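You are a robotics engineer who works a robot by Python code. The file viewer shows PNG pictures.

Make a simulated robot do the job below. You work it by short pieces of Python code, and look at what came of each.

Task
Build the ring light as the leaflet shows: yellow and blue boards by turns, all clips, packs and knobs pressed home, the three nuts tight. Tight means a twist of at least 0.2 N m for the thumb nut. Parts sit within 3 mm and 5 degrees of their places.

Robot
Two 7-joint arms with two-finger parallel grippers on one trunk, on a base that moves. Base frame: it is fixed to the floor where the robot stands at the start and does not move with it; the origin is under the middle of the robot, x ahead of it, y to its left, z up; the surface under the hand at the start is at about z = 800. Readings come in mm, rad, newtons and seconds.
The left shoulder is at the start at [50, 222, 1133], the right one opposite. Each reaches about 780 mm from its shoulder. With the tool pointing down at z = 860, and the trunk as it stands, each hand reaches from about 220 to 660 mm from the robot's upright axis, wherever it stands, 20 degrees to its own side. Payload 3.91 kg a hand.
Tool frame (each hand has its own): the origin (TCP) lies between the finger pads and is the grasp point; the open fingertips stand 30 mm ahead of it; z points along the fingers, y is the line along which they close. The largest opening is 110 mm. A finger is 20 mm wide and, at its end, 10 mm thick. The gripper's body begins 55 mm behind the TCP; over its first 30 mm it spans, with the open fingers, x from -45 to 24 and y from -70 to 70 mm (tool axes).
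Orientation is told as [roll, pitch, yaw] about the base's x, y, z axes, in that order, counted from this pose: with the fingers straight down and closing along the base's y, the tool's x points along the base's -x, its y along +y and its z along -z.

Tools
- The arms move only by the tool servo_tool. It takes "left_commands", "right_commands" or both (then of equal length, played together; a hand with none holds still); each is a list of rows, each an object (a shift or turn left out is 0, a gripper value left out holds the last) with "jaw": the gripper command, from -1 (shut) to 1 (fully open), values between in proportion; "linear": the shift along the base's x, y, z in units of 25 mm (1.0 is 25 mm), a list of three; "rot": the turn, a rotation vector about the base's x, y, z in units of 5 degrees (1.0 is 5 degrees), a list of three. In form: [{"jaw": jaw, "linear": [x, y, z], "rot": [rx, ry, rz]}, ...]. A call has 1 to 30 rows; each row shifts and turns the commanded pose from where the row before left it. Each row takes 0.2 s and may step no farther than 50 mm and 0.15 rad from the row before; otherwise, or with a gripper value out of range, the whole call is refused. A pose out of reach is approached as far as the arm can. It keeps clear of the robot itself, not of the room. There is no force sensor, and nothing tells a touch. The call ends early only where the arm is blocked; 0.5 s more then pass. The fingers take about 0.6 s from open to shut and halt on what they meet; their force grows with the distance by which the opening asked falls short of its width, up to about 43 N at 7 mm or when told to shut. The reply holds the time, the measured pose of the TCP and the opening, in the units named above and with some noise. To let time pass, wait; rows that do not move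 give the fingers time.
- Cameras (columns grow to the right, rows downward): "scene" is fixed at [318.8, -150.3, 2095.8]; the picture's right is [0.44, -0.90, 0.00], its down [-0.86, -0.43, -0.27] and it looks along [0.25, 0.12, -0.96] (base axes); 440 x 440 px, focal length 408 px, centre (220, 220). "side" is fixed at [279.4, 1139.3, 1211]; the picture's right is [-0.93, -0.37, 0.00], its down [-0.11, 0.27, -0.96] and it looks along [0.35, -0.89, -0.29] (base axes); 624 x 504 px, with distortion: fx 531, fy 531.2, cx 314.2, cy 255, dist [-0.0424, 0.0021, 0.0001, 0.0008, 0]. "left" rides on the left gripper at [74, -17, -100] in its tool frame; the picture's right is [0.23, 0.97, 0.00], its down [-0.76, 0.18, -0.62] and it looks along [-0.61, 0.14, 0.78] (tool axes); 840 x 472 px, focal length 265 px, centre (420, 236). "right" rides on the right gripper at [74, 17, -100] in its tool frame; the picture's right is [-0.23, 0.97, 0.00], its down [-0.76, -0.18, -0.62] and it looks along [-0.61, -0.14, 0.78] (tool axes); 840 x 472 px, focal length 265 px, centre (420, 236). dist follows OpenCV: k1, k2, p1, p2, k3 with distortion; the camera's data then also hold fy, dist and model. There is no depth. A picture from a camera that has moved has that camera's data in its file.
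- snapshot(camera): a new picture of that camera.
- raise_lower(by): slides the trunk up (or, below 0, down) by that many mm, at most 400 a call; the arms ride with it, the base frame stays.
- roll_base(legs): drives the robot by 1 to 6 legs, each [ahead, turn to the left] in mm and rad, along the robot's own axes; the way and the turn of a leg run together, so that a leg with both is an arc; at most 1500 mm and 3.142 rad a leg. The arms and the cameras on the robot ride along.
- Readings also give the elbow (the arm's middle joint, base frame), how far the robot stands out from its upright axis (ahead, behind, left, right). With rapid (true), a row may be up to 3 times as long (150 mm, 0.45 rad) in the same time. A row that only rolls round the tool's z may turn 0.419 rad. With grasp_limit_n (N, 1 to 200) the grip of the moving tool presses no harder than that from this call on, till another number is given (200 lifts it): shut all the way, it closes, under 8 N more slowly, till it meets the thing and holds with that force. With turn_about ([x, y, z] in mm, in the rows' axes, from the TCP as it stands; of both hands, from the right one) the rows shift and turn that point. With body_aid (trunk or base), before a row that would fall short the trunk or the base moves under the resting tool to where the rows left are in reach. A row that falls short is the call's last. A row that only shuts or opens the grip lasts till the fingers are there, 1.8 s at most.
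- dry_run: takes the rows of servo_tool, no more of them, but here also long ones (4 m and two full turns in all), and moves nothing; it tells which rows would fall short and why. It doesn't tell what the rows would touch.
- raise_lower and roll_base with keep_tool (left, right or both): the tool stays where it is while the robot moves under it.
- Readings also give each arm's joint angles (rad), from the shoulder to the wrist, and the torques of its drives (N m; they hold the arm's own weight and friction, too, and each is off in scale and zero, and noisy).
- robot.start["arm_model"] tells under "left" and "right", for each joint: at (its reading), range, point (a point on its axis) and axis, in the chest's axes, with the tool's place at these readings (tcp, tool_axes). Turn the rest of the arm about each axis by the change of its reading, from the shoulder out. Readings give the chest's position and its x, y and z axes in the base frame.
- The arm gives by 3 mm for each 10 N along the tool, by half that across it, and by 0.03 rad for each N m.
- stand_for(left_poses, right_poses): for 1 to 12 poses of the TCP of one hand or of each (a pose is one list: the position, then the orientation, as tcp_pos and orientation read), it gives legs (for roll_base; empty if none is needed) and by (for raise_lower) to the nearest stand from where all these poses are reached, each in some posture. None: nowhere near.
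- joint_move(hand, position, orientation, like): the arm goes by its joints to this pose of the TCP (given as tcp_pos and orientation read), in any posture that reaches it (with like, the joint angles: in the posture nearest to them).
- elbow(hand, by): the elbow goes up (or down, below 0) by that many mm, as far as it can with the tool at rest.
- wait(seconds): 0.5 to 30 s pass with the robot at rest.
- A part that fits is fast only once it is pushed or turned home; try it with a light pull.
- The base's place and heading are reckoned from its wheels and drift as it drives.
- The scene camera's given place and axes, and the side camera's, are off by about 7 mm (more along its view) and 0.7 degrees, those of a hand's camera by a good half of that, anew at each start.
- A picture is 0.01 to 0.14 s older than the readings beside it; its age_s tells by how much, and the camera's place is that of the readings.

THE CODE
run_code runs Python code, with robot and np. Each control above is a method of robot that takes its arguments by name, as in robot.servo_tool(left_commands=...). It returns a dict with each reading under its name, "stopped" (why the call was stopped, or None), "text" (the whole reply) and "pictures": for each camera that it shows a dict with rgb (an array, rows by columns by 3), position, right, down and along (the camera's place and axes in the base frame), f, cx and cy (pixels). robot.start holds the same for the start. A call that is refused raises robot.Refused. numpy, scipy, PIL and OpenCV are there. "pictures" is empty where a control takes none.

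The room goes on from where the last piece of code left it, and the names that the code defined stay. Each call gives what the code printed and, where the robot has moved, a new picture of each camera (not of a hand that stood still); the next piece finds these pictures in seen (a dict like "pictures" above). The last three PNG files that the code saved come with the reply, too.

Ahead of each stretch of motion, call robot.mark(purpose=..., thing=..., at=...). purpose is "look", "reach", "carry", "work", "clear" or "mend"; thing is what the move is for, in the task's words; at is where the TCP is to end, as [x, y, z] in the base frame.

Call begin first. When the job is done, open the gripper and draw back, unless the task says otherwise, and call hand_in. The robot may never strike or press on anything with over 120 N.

Request:
begin()

```text
The code runs in /workdir/runs/start0.
time_s: 0.0
left_tcp_pos: [395.0, 82.1, 1127.7]
left_orientation: [0.0, -0.002, 0.001]
left_grip_width: 110.0
left_joint angles: [1.916, 0.48, -1.388, 1.705, -1.206, 1.855, -1.834]
left_joint torques: [13.46, -0.66, 5.28, -2.2, 0.08, -0.01, 0.13]
left_elbow: [305.4, 342.8, 1228.5]
right_tcp_pos: [347.6, -205.1, 1041.5]
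right_orientation: [0.002, 0.001, 0.001]
right_grip_width: 110.0
right_joint angles: [1.377, 0.899, -0.97, 2.15, -1.421, 2.011, -1.892]
right_joint torques: [13.66, 0.2, 3.41, -0.96, -0.18, 0.24, 0.14]
right_elbow: [247.8, -446.8, 1104.4]
trunk travel left (down, up): [-375.0, 107.0]
robot x, y, heading: [-1.7, -3.0, 0.0]
stands out: [440.0, 293.0, 405.0, 514.0]
chest position: [-0.1, -0.3, 1133.1]
chest axes: [[1.0, 0.0, 0.0], [0.0, 1.0, 0.0], [0.0, 0.0, 1.0]]
at 0 s; pictures: scene, right, left, side
```

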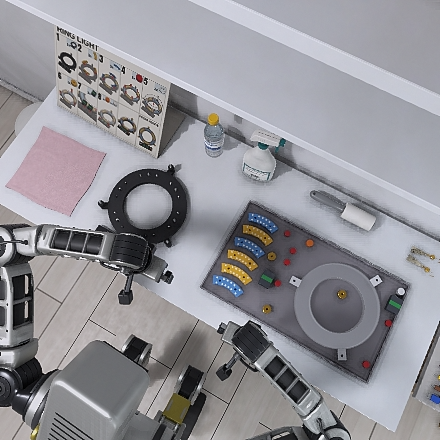

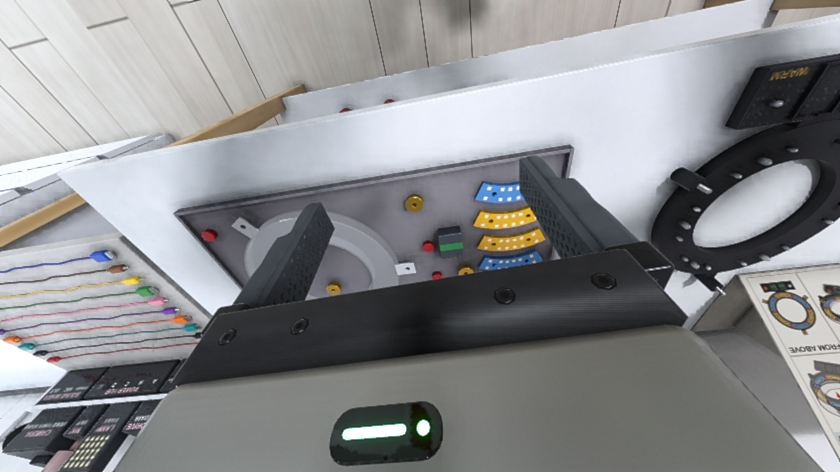

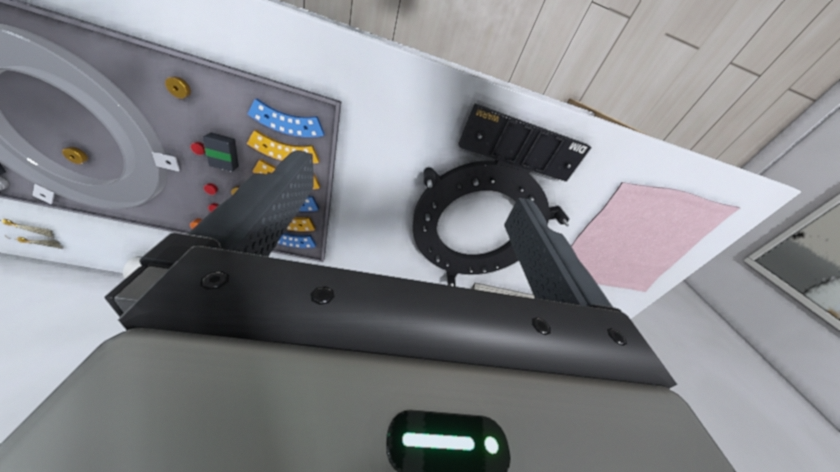

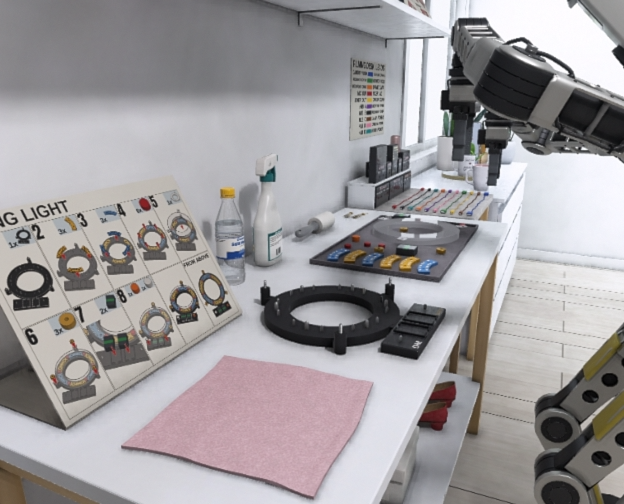

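```python
from PIL import Image
import cv2, os
print(os.getcwd())
print(robot.start.keys())
P=robot.start['pictures']
for k,v in P.items():
    print(k,{a:(b if a!='rgb' else b.shape) for a,b in v.items()})
def crop(pic,box,s,name):
    rgb=pic['rgb'] if isinstance(pic,dict) else pic
    im=Image.fromarray(rgb).crop(box)
    im=im.resize((int(im.width*s),int(im.height*s)),Image.LANCZOS)
    im.save(name)
crop(P['side'],(0,170,260,440),4,'a.png')
crop(P['scene'],(40,10,200,170),6,'b.png')
crop(P['scene'],(190,180,420,400),5,'c.png')
print(robot.start['arm_model'])
print(robot.start['text'])
```

```text
/workdir/runs/start0
dict_keys(['stopped', 'text', 'time_s', 'left_tcp_pos', 'left_orientation', 'left_grip_width', 'left_joint angles', 'left_joint torques', 'left_elbow', 'right_tcp_pos', 'right_orientation', 'right_grip_width', 'right_joint angles', 'right_joint torques', 'right_elbow', 'trunk travel left (down, up)', 'robot x, y, heading', 'stands out', 'chest position', 'chest axes', 'pictures', 'arm_model'])
scene {'position': array([ 318.8, -150.3, 2095.8]), 'right': array([ 0.4438, -0.8961,  0.    ]), 'down': array([-0.8619, -0.4269, -0.2735]), 'along': array([ 0.2451,  0.1214, -0.9619]), 'f': 407.7, 'cx': 220.0, 'cy': 220.0, 'age_s': 0.136, 'rgb': (440, 440, 3)}
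right {'position': array([ 273.8, -186.4, 1141.8]), 'right': array([ 0.2284,  0.9735, -0.    ]), 'down': array([ 0.762 , -0.1787,  0.6224]), 'along': array([ 0.6059, -0.1422, -0.7827]), 'f': 265.1, 'cx': 420.0, 'cy': 236.0, 'age_s': 0.134, 'rgb': (472, 840, 3)}
left {'position': array([ 320.8,   65.3, 1226.5]), 'right': array([-2.277e-01,  9.738e-01,  7.000e-04]), 'down': array([0.7622, 0.1778, 0.6226]), 'along': array([ 0.6061,  0.1423, -0.7826]), 'f': 265.1, 'cx': 420.0, 'cy': 236.0, 'age_s': 0.138, 'rgb': (472, 840, 3)}
side {'position': array([ 279.4, 1139.3, 1211. ]), 'right': array([-0.9298, -0.368 ,  0.    ]), 'down': array([-0.1073,  0.2712, -0.9565]), 'along': array([ 0.352 , -0.8894, -0.2916]), 'f': 531.0, 'cx': 314.2, 'cy': 255.0, 'fy': 531.2, 'dist': array([-0.0424,  0.0021,  0.0001,  0.0008,  0.    ]), 'model': 'radial', 'age_s': 0.126, 'rgb': (504, 624, 3)}
{'left': {'at': [1.91672, 0.48031, -1.38823, 1.70571, -1.20672, 1.85546, -1.83347], 'range': [[-1.15192, 2.96706], [-0.40143, 2.56563], [-2.56563, 2.56563], [0.03491, 2.51327], [-2.86234, 2.86234], [-2.00713, 2.00713], [-3.00197, 3.00197]], 'point': [[50.0, 157.8, 0.0], [50.0, 222.2, 0.0], [124.5, 263.5, 26.8], [305.6, 342.3, 96.0], [346.2, 263.7, 128.8], [395.2, 82.3, 183.9], [395.2, 82.3, 128.9]], 'axis': [[0.0, -1.0, 0.0], [-0.3391, 0.0, 0.9408], [-0.8343, -0.462, -0.3007], [0.4123, -0.161, -0.8967], [-0.2503, 0.9264, -0.2814], [0.9654, 0.2609, 0.0001], [-0.0002, 0.0005, 1.0]], 'slides': [False, False, False, False, False, False, False], 'tcp': [395.3, 82.2, -6.1], 'tool_axes': [[-1.0, -0.0012, -0.0002], [-0.0012, 1.0, -0.0005], [0.0002, -0.0005, -1.0]]}, 'right': {'at': [1.37741, 0.8985, -0.9711, 2.15042, -1.42052, 2.00992, -1.89211], 'range': [[-1.15192, 2.96706], [-0.40143, 2.56563], [-2.56563, 2.56563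], [0.03491, 2.51327], [-2.86234, 2.86234], [-2.00713, 2.00713], [-3.00197, 3.00197]], 'point': [[50.0, -157.8, 0.0], [50.0, -222.2, 0.0], [104.6, -292.1, -10.7], [246.7, -444.8, -27.0], [291.5, -373.1, 14.8], [347.6, -205.0, 98.1], [347.5, -205.0, 43.1]], 'axis': [[0.0, -1.0, 0.0], [-0.1923, 0.0, -0.9813], [0.6112, -0.7824, -0.1197], [-0.2747, -0.3515, 0.895], [0.2863, 0.8586, 0.4251], [-0.9487, 0.3162, 0.0003], [-0.0003, 0.0, -1.0]], 'slides': [False, False, False, False, False, False, False], 'tcp': [347.5, -205.0, -91.9], 'tool_axes': [[-1.0, 0.0005, 0.0003], [0.0005, 1.0, 0.0], [-0.0003, 0.0, -1.0]]}}
time_s: 0.0
left_tcp_pos: [395.0, 82.1, 1127.7]
left_orientation: [0.0, -0.002, 0.001]
left_grip_width: 110.0
left_joint angles: [1.916, 0.48, -1.388, 1.705, -1.206, 1.855, -1.834]
left_joint torques: [13.46, -0.66, 5.28, -2.2, 0.08, -0.01, 0.13]
left_elbow: [305.4, 342.8, 1228.5]
right_tcp_pos: [347.6, -205.1, 1041.5]
right_orientation: [0.002, 0.001, 0.001]
right_grip_width: 110.0
right_joint angles: [1.377, 0.899, -0.97, 2.15, -1.421, 2.011, -1.892]
right_joint torques: [13.66, 0.2, 3.41, -0.96, -0.18, 0.24, 0.14]
right_elbow: [247.8, -446.8, 1104.4]
trunk travel left (down, up): [-375.0, 107.0]
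robot x, y, heading: [-1.7, -3.0, 0.0]
stands out: [440.0, 293.0, 405.0, 514.0]
chest position: [-0.1, -0.3, 1133.1]
chest axes: [[1.0, 0.0, 0.0], [0.0, 1.0, 0.0], [0.0, 0.0, 1.0]]
at 0 s; pictures: a.png, b.png, c.png
```

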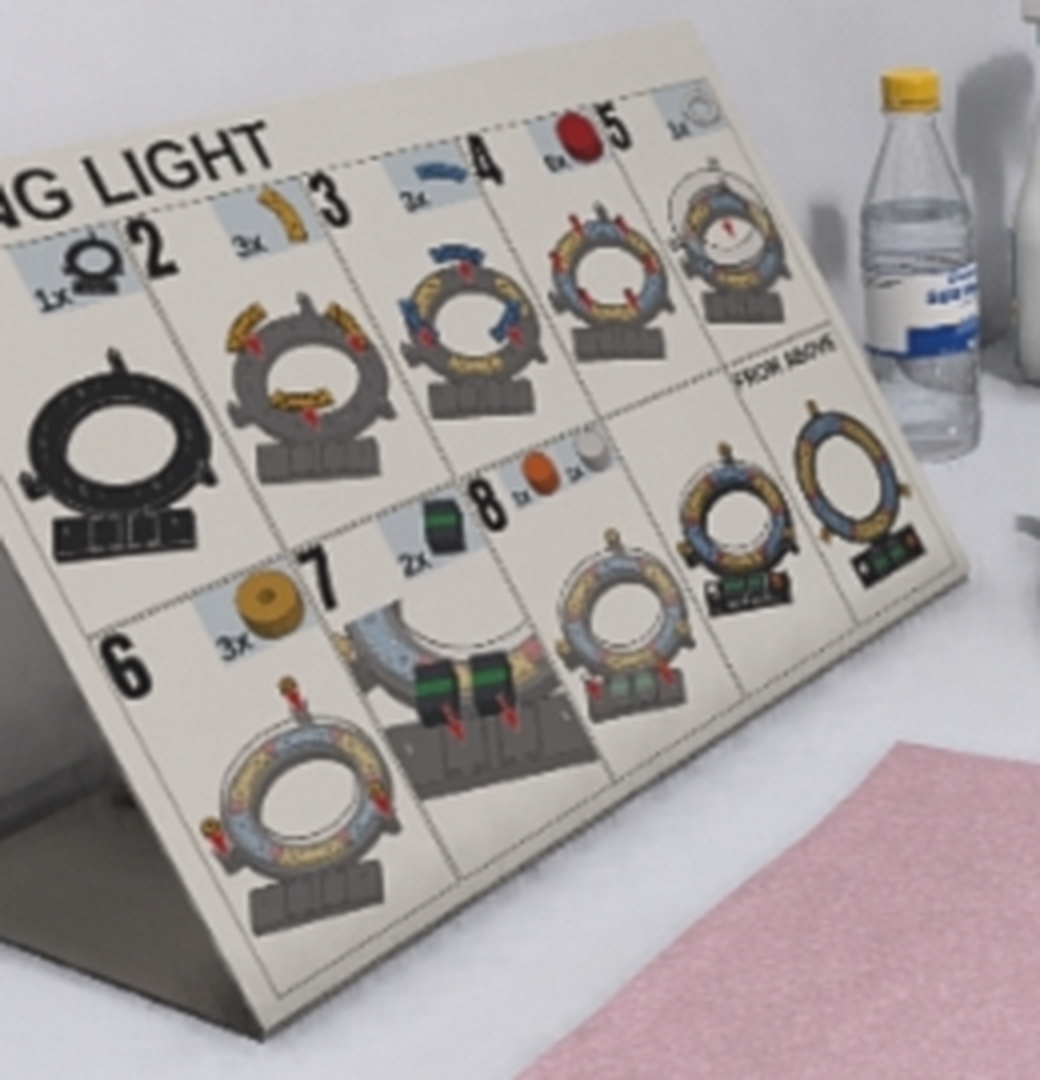

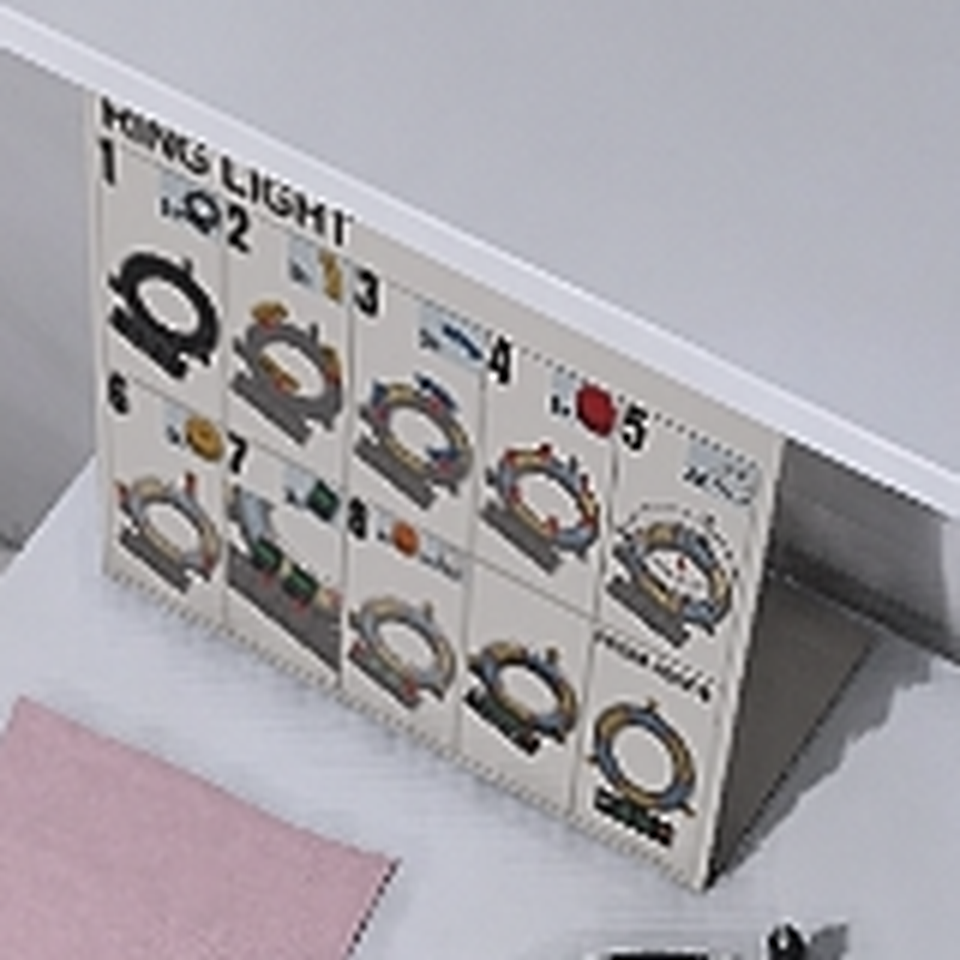

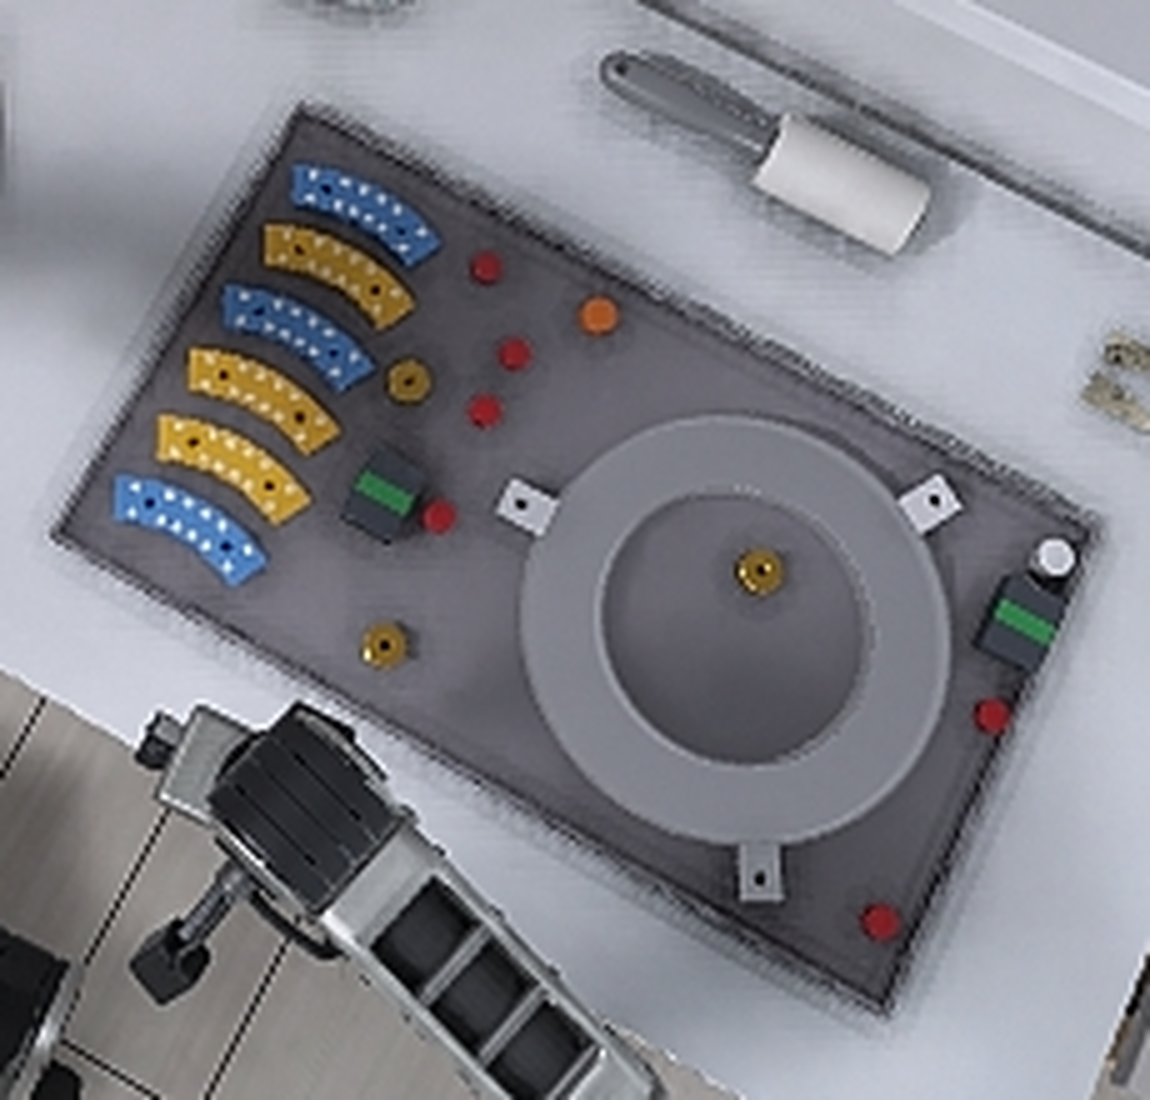

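```python
def snap(cam,n=1):
    acc=None
    for i in range(n):
        r=robot.snapshot(camera=cam)
        p=r['pictures'][cam]
        acc=p['rgb'].astype(float) if acc is None else acc+p['rgb']
    p=dict(p); p['rgb']=np.clip(acc/n+.5,0,255).astype(np.uint8)
    return p
import time
t=time.time()
S0={c:snap(c,6) for c in ['scene','side','left','right']}
print(time.time()-t)
r=robot.snapshot(camera='left'); print(r['text'])
crop(S0['side'],(240,200,500,380),5,'a.png')
crop(S0['left'],(390,80,620,310),5,'b.png')
crop(S0['right'],(630,40,840,400),4,'c.png')
```

```text
19.893714666366577
taken
at 0 s; pictures: a.png, b.png, c.png
```

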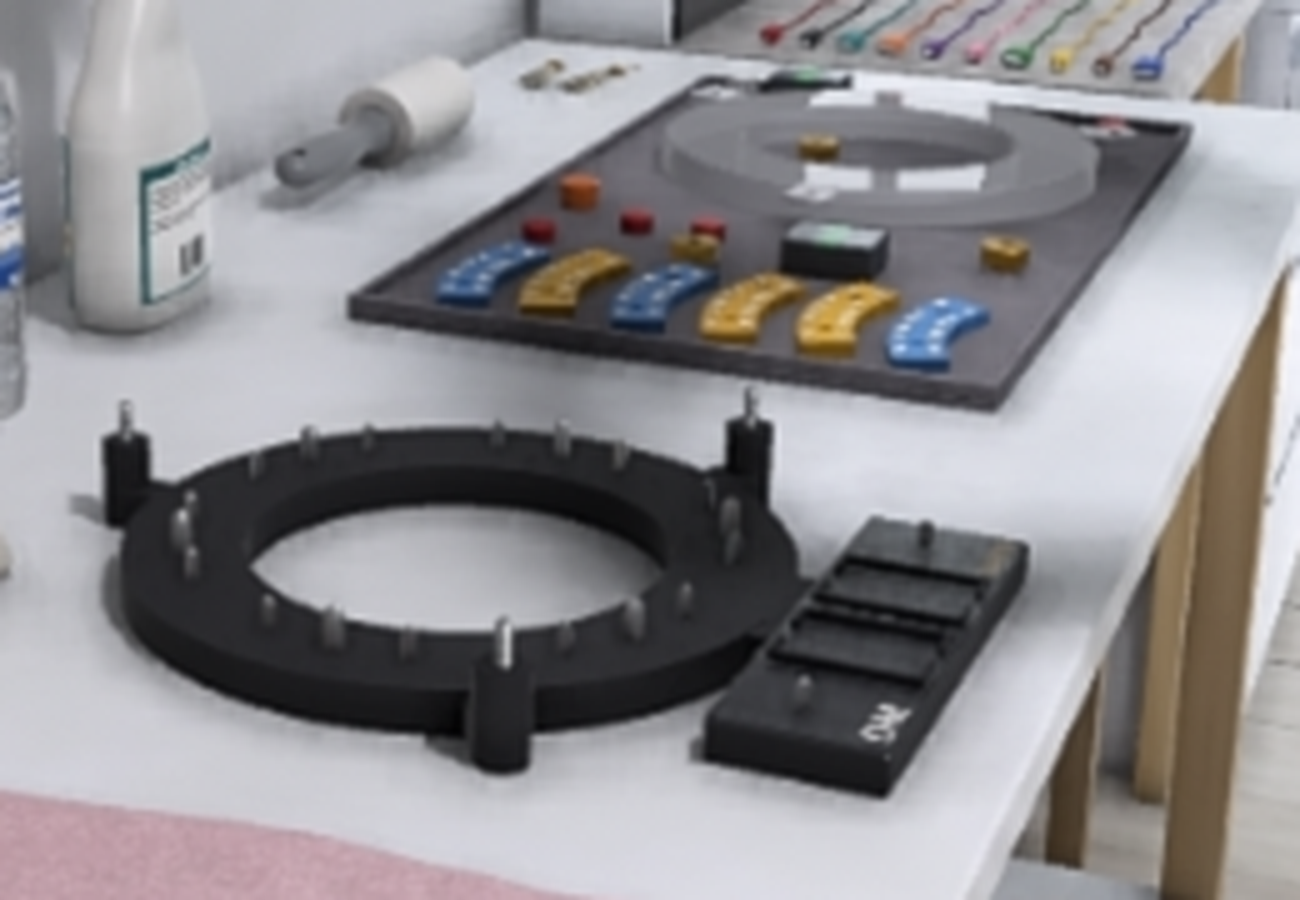

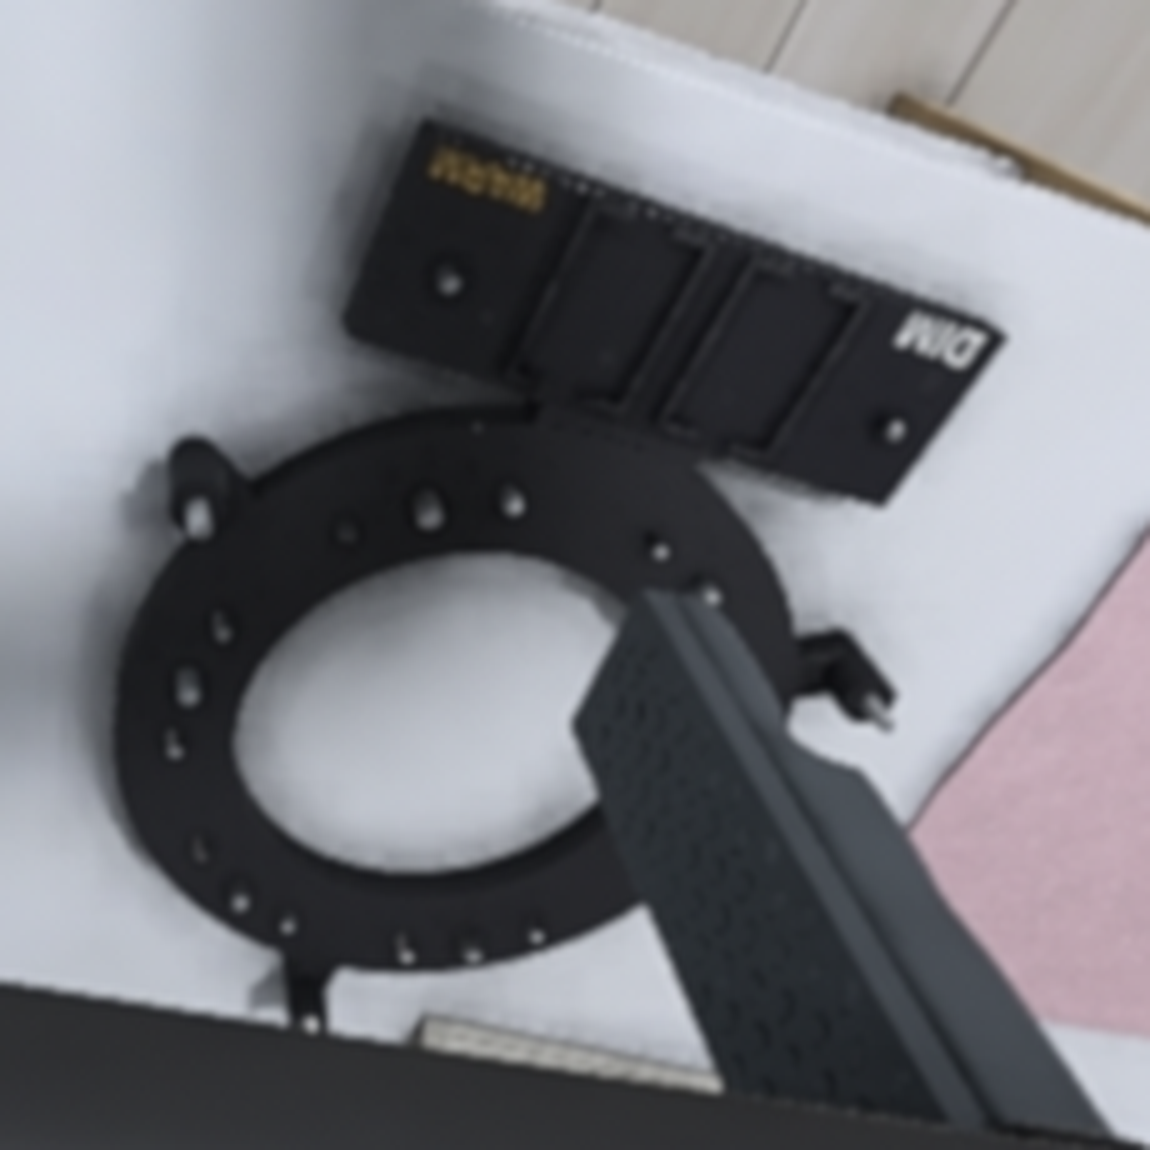

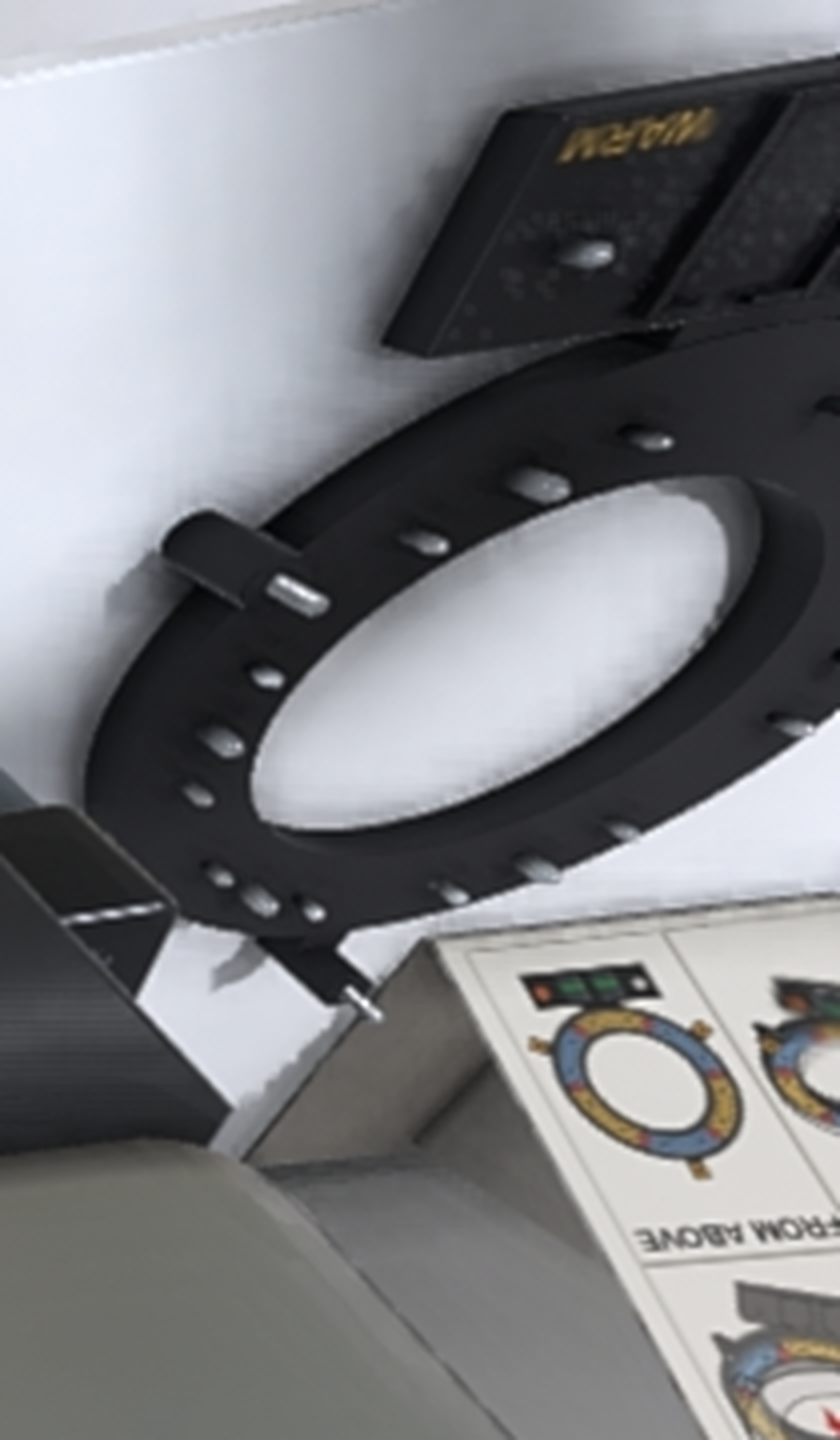

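```python
from scipy.spatial.transform import Rotation as Rot
from scipy.optimize import least_squares
np.set_printoptions(precision=2,suppress=True,linewidth=160)
def camR(p): return np.stack([p['right'],p['down'],p['along']],1)  # cam->world
def orth(R):
    u,s,v=np.linalg.svd(R); return u@v
def proj(p,X):
    X=np.atleast_2d(X).astype(float)
    c=(X-p['position'])@camR(p)
    x=c[:,0]/c[:,2]; y=c[:,1]/c[:,2]
    if 'dist' in p:
        k1,k2,p1,p2,k3=p['dist']; r2=x*x+y*y
        d=1+k1*r2+k2*r2*r2
        x,y=x*d+2*p1*x*y+p2*(r2+2*x*x), y*d+p1*(r2+2*y*y)+2*p2*x*y
    return np.stack([p['f']*x+p['cx'],p.get('fy',p['f'])*y+p['cy']],1)
def ray(p,uv):
    x=(uv[0]-p['cx'])/p['f']; y=(uv[1]-p['cy'])/p.get('fy',p['f'])
    if 'dist' in p:
        q=cv2.undistortPoints(np.array([[[x,y]]],float),np.eye(3),np.array(p['dist'],float))[0,0]; x,y=q
    d=camR(p)@np.array([x,y,1.]); return d/np.linalg.norm(d)
def hit(p,uv,z):
    d=ray(p,uv); return p['position']+d*(z-p['position'][2])/d[2]
def tri(obs):
    A=np.zeros((3,3));b=np.zeros(3)
    for p,uv in obs:
        d=ray(p,uv);M=np.eye(3)-np.outer(d,d);A+=M;b+=M@p['position']
    X=np.linalg.solve(A,b)
    return X,[np.round(proj(p,X)[0]-uv,1) for p,uv in obs]
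def ortho(p,x0,x1,y0,y1,z,s=3):
    # top view, image up = +x, image left=+y
    xs=np.arange(x1,x0,-1/s)-.5/s; ys=np.arange(y1,y0,-1/s)-.5/s
    Y,X=np.meshgrid(ys,xs)
    uv=proj(p,np.stack([X.ravel(),Y.ravel(),np.full(X.size,z)],1))
    m=(uv-0.5).reshape(X.shape+(2,)).astype(np.float32)
    return cv2.remap(p['rgb'],m[...,0],m[...,1],cv2.INTER_CUBIC)
def grid(img,x0,x1,y0,y1,s,step=50,col=(0,255,255)):
    img=img.copy()
    for x in np.arange(np.ceil(x0/step)*step,x1,step):
        r=int((x1-x)*s); cv2.line(img,(0,r),(12,r),col,1); cv2.putText(img,'%d'%x,(14,r+4),0,.4,col,1)
        for y in np.arange(np.ceil(y0/step)*step,y1,step):
            c=int((y1-y)*s); cv2.drawMarker(img,(c,r),col,0,5,1)
    for y in np.arange(np.ceil(y0/step)*step,y1,step):
        c=int((y1-y)*s); cv2.line(img,(c,0),(c,12),col,1); cv2.putText(img,'%d'%y,(c-12,24),0,.4,col,1)
    return img
def save(img,name): Image.fromarray(img).save(name)
b=(330,850,-700,420)
for c,n in [('scene','a.png'),('left','b.png'),('right','c.png')]:
    save(grid(ortho(S0[c],*b,805,1.3),*b,1.3),n)
```

```text
at 0 s; pictures: a.png, b.png, c.png
```

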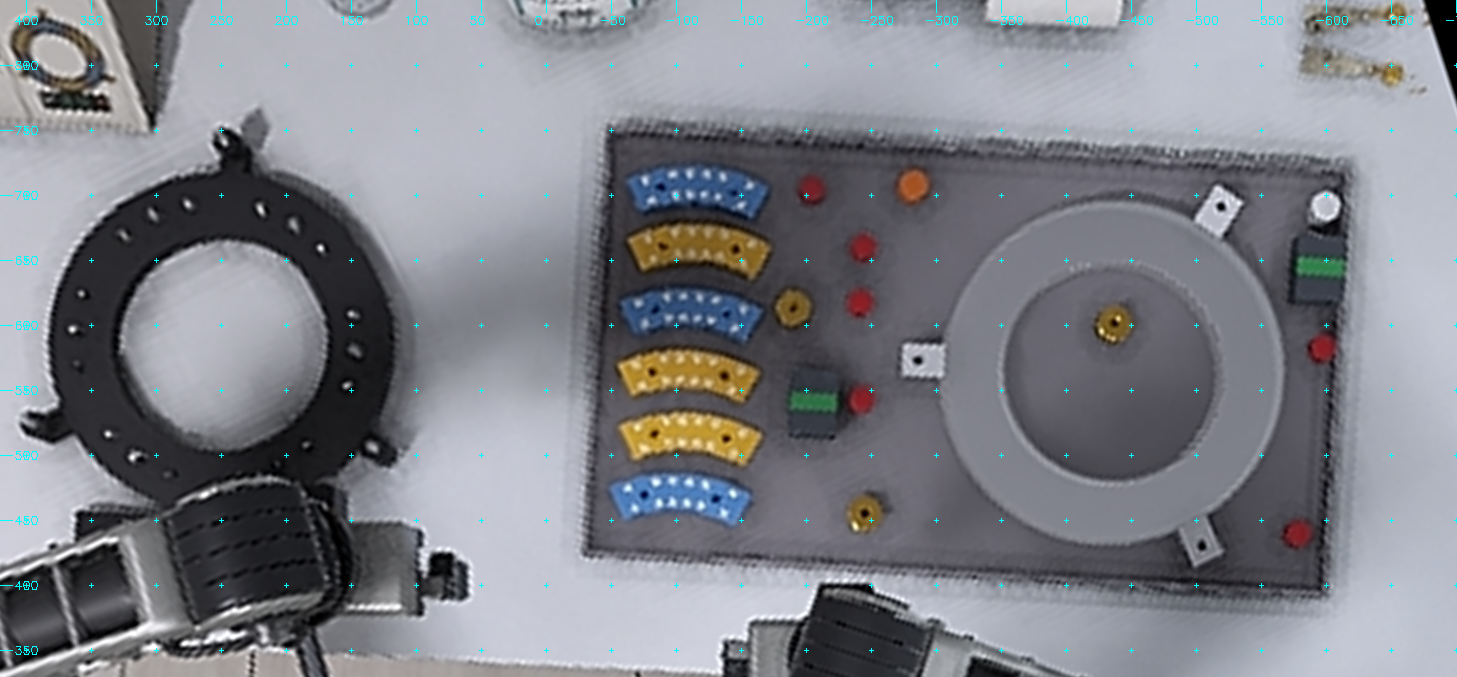

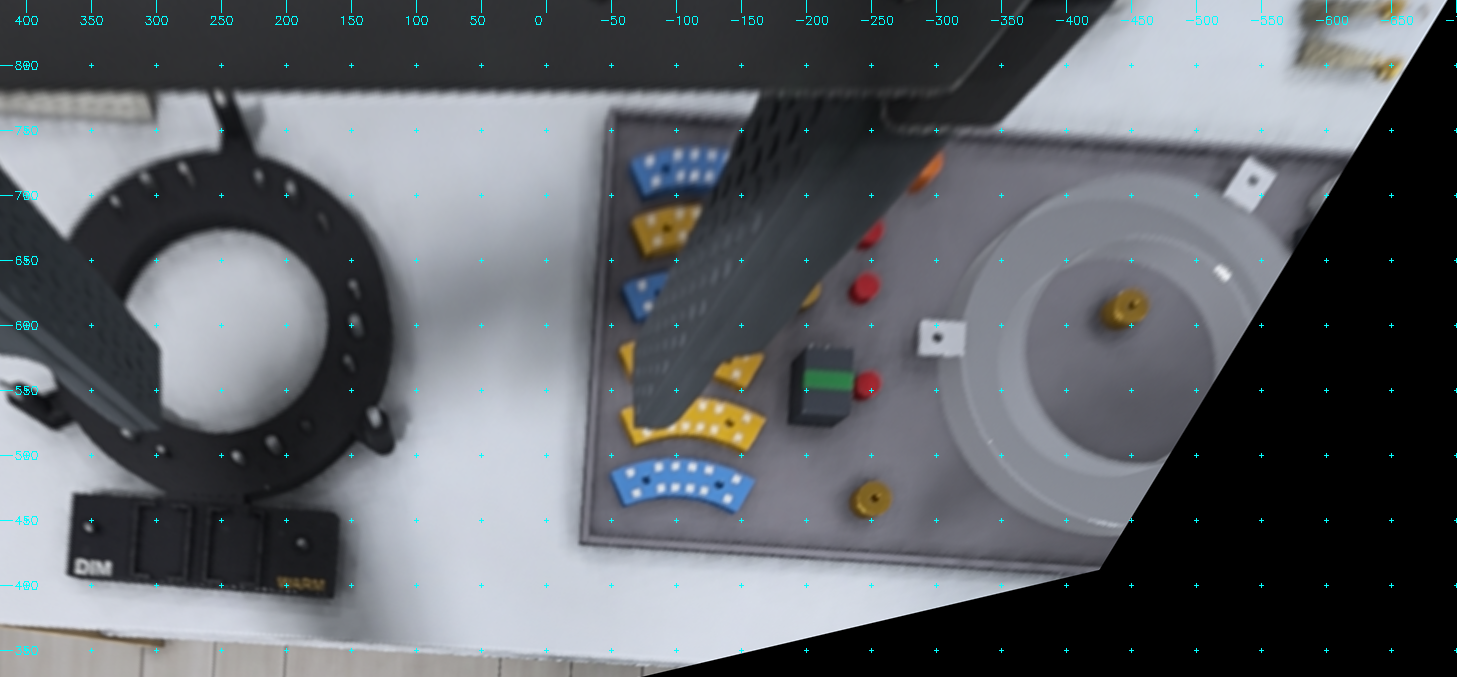

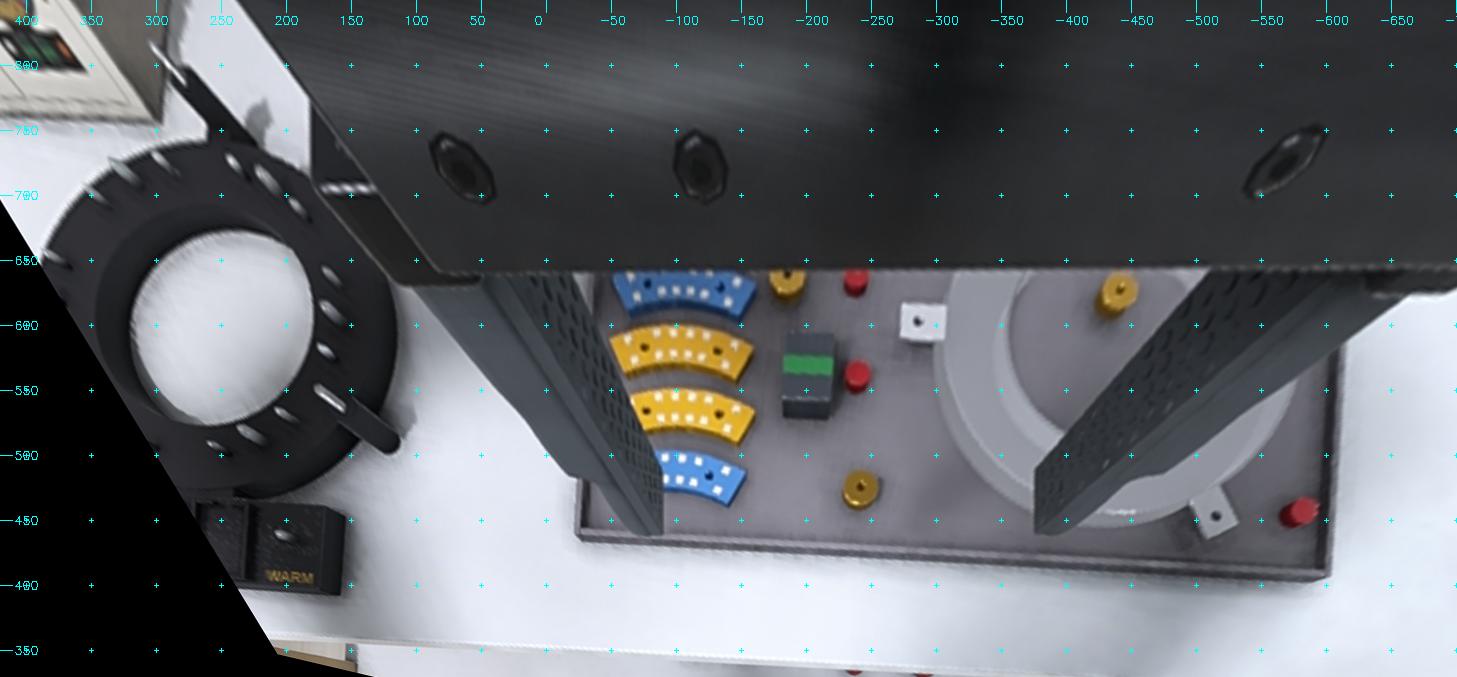

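```python
crop(S0['scene'],(0,220,300,440),4,'a.png')
crop(S0['side'],(300,0,624,504),2.5,'b.png')
sc,sd,L0,R0=S0['scene'],S0['side'],S0['left'],S0['right']
def hity(p,uv,y):
    d=ray(p,uv); return p['position']+d*(y-p['position'][1])/d[1]
for uv in [(536,420),(536,490),(560,425),(624,325)]:
    print(uv,[hity(sd,uv,y) for y in (0,60,150)])
for uv in [(138,340),(195,372),(200,397)]:
    print(uv,[hit(sc,uv,z) for z in (0,100,300,500,700)])
for hand,poses in [('right',[[705,-110,835,0,0,0],[690,247,850,0,0,0]]),('left',[[705,-110,835,0,0,0],[690,247,850,0,0,0]]),('right',[[692,-600,835,0,0,0]]),('right',[[692,-600,835,0,0,0],[445,350,850,0,0,0]]),('left',[[740,245,870,0,0,0]])]:
    try:
        r=robot.stand_for(**{hand+'_poses':poses}); print(hand,poses,r['text'])
    except Exception as e: print(e)
```

```text
(536, 420) [array([191.4 ,   0.  , 508.19]), array([196.03,  60.  , 545.2 ]), array([202.99, 150.  , 600.72])]
(536, 490) [array([168.08,   0.  , 321.32]), array([173.95,  60.  , 368.18]), array([182.74, 150.  , 438.46])]
(560, 425) [array([140.8 ,   0.  , 507.23]), array([148.09,  60.  , 544.3 ]), array([159.04, 150.  , 599.89])]
(624, 325) [array([ 53.4 ,   0.  , 764.75]), array([ 65.3 ,  60.  , 788.25]), array([ 83.15, 150.  , 823.51])]
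(138, 340) [array([122.07, 203.52,   0.  ]), array([131.46, 186.63, 100.  ]), array([150.23, 152.87, 300.  ]), array([169.01, 119.11, 500.  ]), array([187.78,  85.34, 700.  ])]
(195, 372) [array([ 115.01, -116.44,    0.  ]), array([ 124.73, -118.05,  100.  ]), array([ 144.18, -121.28,  300.  ]), array([ 163.63, -124.51,  500.  ]), array([ 183.07, -127.75,  700.  ])]
(200, 397) [array([  26.22, -189.04,    0.  ]), array([  40.18, -187.19,  100.  ]), array([  68.1, -183.5,  300. ]), array([  96.02, -179.8 ,  500.  ]), array([ 123.94, -176.1 ,  700.  ])]
right [[705, -110, 835, 0, 0, 0], [690, 247, 850, 0, 0, 0]] legs: [[0.0, 1.107], [167.7, 0.0], [0.0, -0.059]]
by: 0.0
left [[705, -110, 835, 0, 0, 0], [690, 247, 850, 0, 0, 0]] legs: [[0.0, 1.107], [167.7, 0.0], [0.0, -2.677]]
by: 0.0
right [[692, -600, 835, 0, 0, 0]] legs: [[0.0, -1.571], [450.0, 0.0], [0.0, 2.618]]
by: -100.0
right [[692, -600, 835, 0, 0, 0], [445, 350, 850, 0, 0, 0]] legs: None
by: None
left [[740, 245, 870, 0, 0, 0]] legs: [[0.0, 1.107], [167.7, 0.0], [0.0, -2.154]]
by: 0.0
at 0 s; pictures: scene, side, a.png, b.png
```

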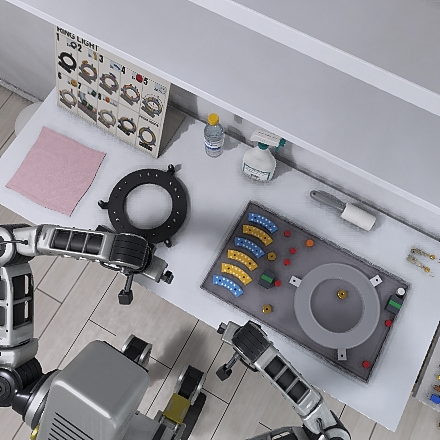

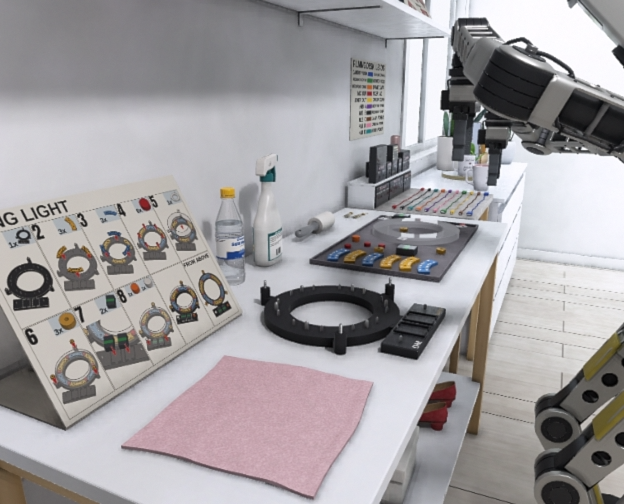

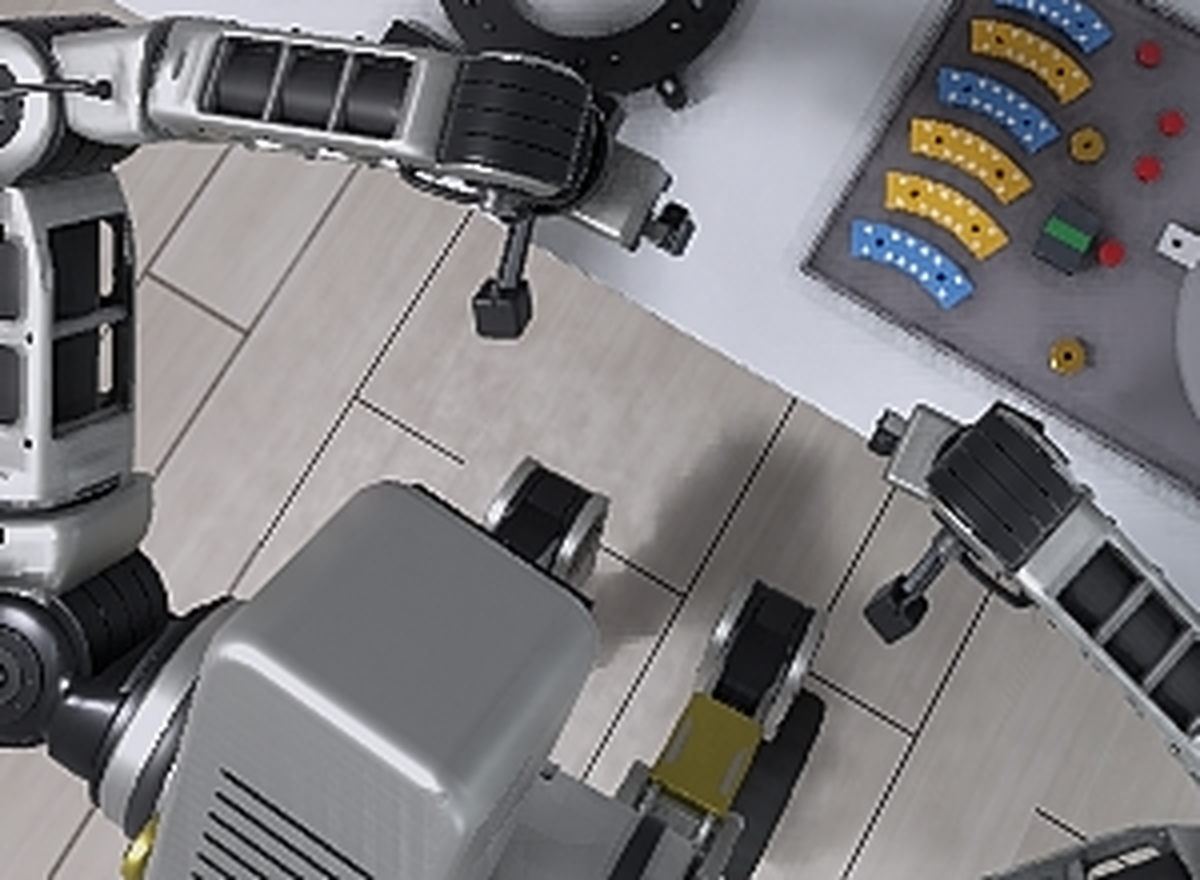

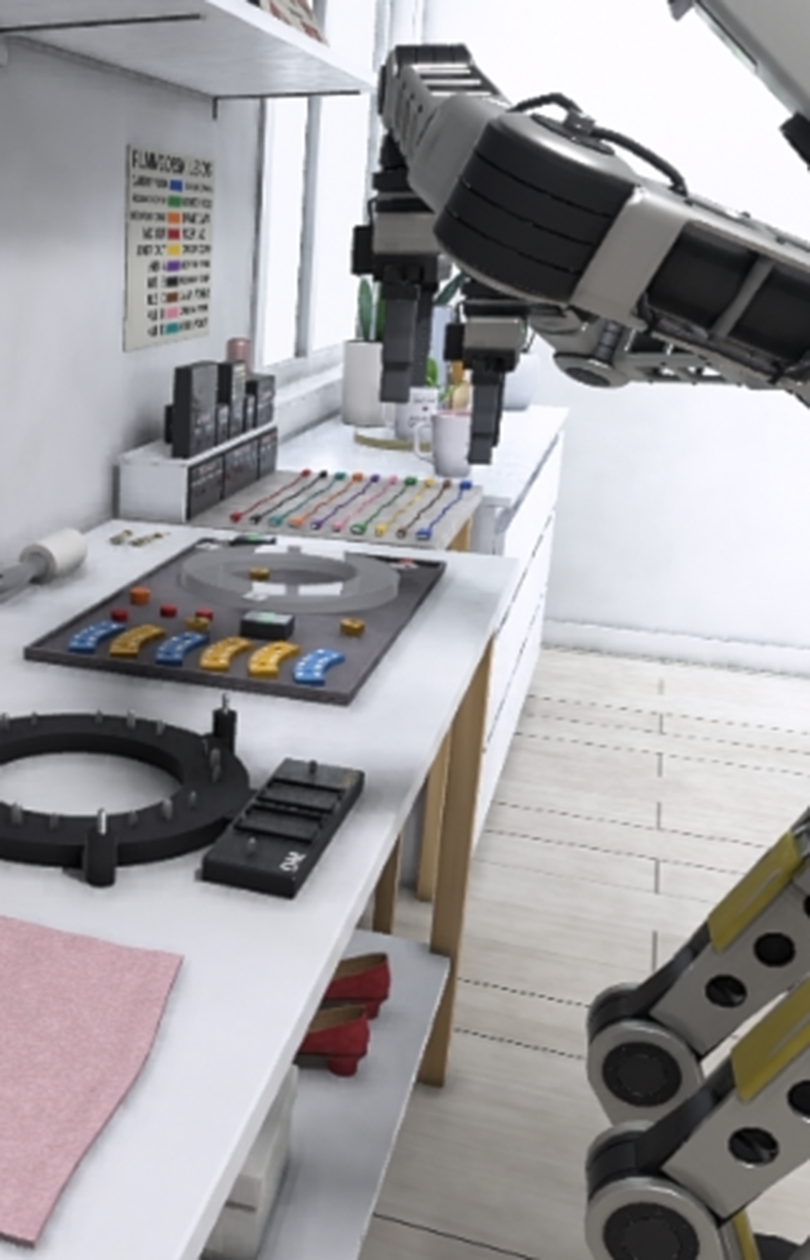

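```python
print('lknee',tri([(sc,(137,340)),(sd,(562,497))]))
print('rknee',tri([(sc,(190,378)),(sd,(557,429))]))
print('leg foot',hit(sd,(473,433),0), 'table corner',hit(sd,(506,224),800),hit(sc,(405,438),800))
# lower shelf corner
for z in (200,250,300,350): print(z,hit(sd,(479,383),z),hit(sd,(452,504),z),hit(R0,(450,68),z),hit(R0,(285,99),z))
# wall shelf front edge
for z in (1300,1350,1400,1450): print('shelf',z,hit(sd,(446,37),z),hit(sd,(380,5),z),hit(sc,(200,98),z),hit(sc,(400,198),z))
# chest
for z in (1200,1250,1300,1350): print('chest',z,hit(sc,(100,340),z),hit(sc,(149,373),z))
for y in (60,100,140): print(hity(sd,(570,5),y),hity(sd,(624,60),y))
print('wheel',hit(sc,(204,395),100),hit(sc,(195,425),200))
# ring features from side + scene + right + left
def px(box,s,u,v): return (box[0]+u/s,box[1]+v/s)
bS=(240,200);bL=(390,80);bR=(630,40)
print('stud right tip',tri([(sd,px(bS,5,751,390)),(R0,px(bR,4,322,605)),(L0,px(bL,5,198,530))]))
print('stud far tip',tri([(sd,px(bS,5,126,403)),(R0,px(bR,4,380,1017)),(L0,px(bL,5,311,1025))]))
print('stud left tip',tri([(sd,px(bS,5,504,620)),(L0,px(bL,5,890,722))]))
print('warm tip',tri([(sd,px(bS,5,927,523)),(R0,px(bR,4,606,254)),(L0,px(bL,5,450,284))]))
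print('dim tip',tri([(sd,px(bS,5,804,680)),(L0,px(bL,5,897,431))]))
```

```text
lknee (array([145.52, 136.55, 424.7 ]), [array([-2.1,  3.3]), array([-7.7, -1.5])])
rknee (array([ 130.1 , -116.08,  422.9 ]), [array([ 0.2, -0.5]), array([0.8, 0.1])])
leg foot [ 349.51 -650.87    0.  ] table corner [ 315.74 -673.93  800.  ] [ 301.98 -750.74  800.  ]
200 [ 348.52 -673.32  200.  ] [356.95 -23.71 200.  ] [ 392.89 -121.42  200.  ] [ 355.5  -651.69  200.  ]
250 [ 345.1  -583.67  250.  ] [353.11  33.81 250.  ] [ 386.57 -124.87  250.  ] [ 351.16 -626.99  250.  ]
300 [ 341.68 -494.03  300.  ] [349.28  91.33 300.  ] [ 380.25 -128.32  300.  ] [ 346.82 -602.29  300.  ]
350 [ 338.26 -404.38  350.  ] [345.44 148.85 350.  ] [ 373.92 -131.77  350.  ] [ 342.49 -577.58  350.  ]
shelf 1300 [ 418.46  209.67 1300.  ] [ 435.87  558.66 1300.  ] [ 753.97  114.74 1300.  ] [ 728.44 -361.36 1300.  ]
shelf 1350 [ 496.58 -312.59 1350.  ] [ 523.77  232.46 1350.  ] [ 726.63   98.09 1350.  ] [ 702.71 -348.09 1350.  ]
shelf 1400 [ 574.7  -834.85 1400.  ] [ 611.68  -93.74 1400.  ] [ 699.29   81.44 1400.  ] [ 676.97 -334.83 1400.  ]
shelf 1450 [  652.83 -1357.11  1450.  ] [ 699.58 -419.95 1450.  ] [ 671.94   64.78 1450.  ] [ 651.23 -321.57 1450.  ]
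chest 1200 [ 199.17   72.71 1200.  ] [ 187.83  -51.64 1200.  ]
chest 1250 [ 205.84   60.26 1250.  ] [ 195.14  -57.14 1250.  ]
chest 1300 [ 212.52   47.81 1300.  ] [ 202.45  -62.65 1300.  ]
chest 1350 [ 219.2    35.36 1350.  ] [ 209.76  -68.16 1350.  ]
[ 232.03   60.   1361.41] [ 136.     60.   1270.39]
[ 233.78  100.   1355.84] [ 141.32  100.   1268.19]
[ 235.54  140.   1350.26] [ 146.63  140.   1265.99]
wheel [  55.71 -199.63  100.  ] [ -52.79 -216.35  200.  ]
stud right tip (array([512.25, 126.62, 849.12]), [array([ 0.2, -0.3]), array([-1.1, -0.7]), array([0.4, 0.7])])
stud far tip (array([739.89, 236.1 , 847.09]), [array([1.6, 1. ]), array([-2. , -1.9]), array([0.4, 3.3])])
stud left tip (array([530.63, 382.26, 849.23]), [array([0.9, 0.6]), array([-0.2,  1.1])])
warm tip (array([428.54, 183.01, 824.12]), [array([ 0.1, -0.2]), array([-0.3, -0.9]), array([-0. ,  0.7])])
dim tip (array([439.91, 339.14, 824.9 ]), [array([0.8, 0.3]), array([-0.3,  0.9])])
at 0 s; pictures: none, as the robot has not moved
```

```python
R0T=np.diag([-1.,1,-1])
def Rz(d): return Rot.from_euler('z',d,degrees=True).as_matrix()
def ori2R(o): return Rot.from_euler('xyz',o).as_matrix()@R0T
def R2ori(R): return Rot.from_matrix(R@R0T).as_euler('xyz')
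st=robot.start
def dry_stand(hand,stand,wps,dz=0,show=True):
    # wps: world [x,y,z,yaw]; stand (bx,by,heading deg)
    p=np.array(st[hand+'_tcp_pos'],float); yaw=0; rows=[]
    for w in wps:
        q=Rz(-stand[2])@(np.array(w[:3],float)-[stand[0],stand[1],dz]); y=w[3]-stand[2]
        rows.append({'linear':list((q-p)/25),'rot':[0,0,(y-yaw)/5]}); p=q; yaw=y
    r=robot.dry_run(**{hand+'_commands':rows})
    return r
t=time.time()
r=dry_stand('left',(95,-107,-30),[[520,-110,900,90],[520,-110,835,90],[520,-110,900,90],[485,255,900,270],[485,255,850,270]])
print(time.time()-t); print({k:v for k,v in r.items()})
r=dry_stand('left',(95,-107,-30),[[520,-110,900,90],[600,-437,835,90]])
print(r['text'])
```

```text
0.322429895401001
{'stopped': None, 'text': 'every row is in reach', 'every row is in reach': '', 'pictures': {}}
left hand would fall short: row 2 (row 2: the arm is stretched; short by 33.0 mm and 0.0 rad; no clear posture reaches the last pose from here; it does with the base 100.0 mm ahead and 0.0 to the left; it does with the tool turned by [-0.14, -0.506, 0.0] rad about the base axes; with body_aid the robot looks for a place from which the rows are in reach)
at 0 s; pictures: scene, side
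```

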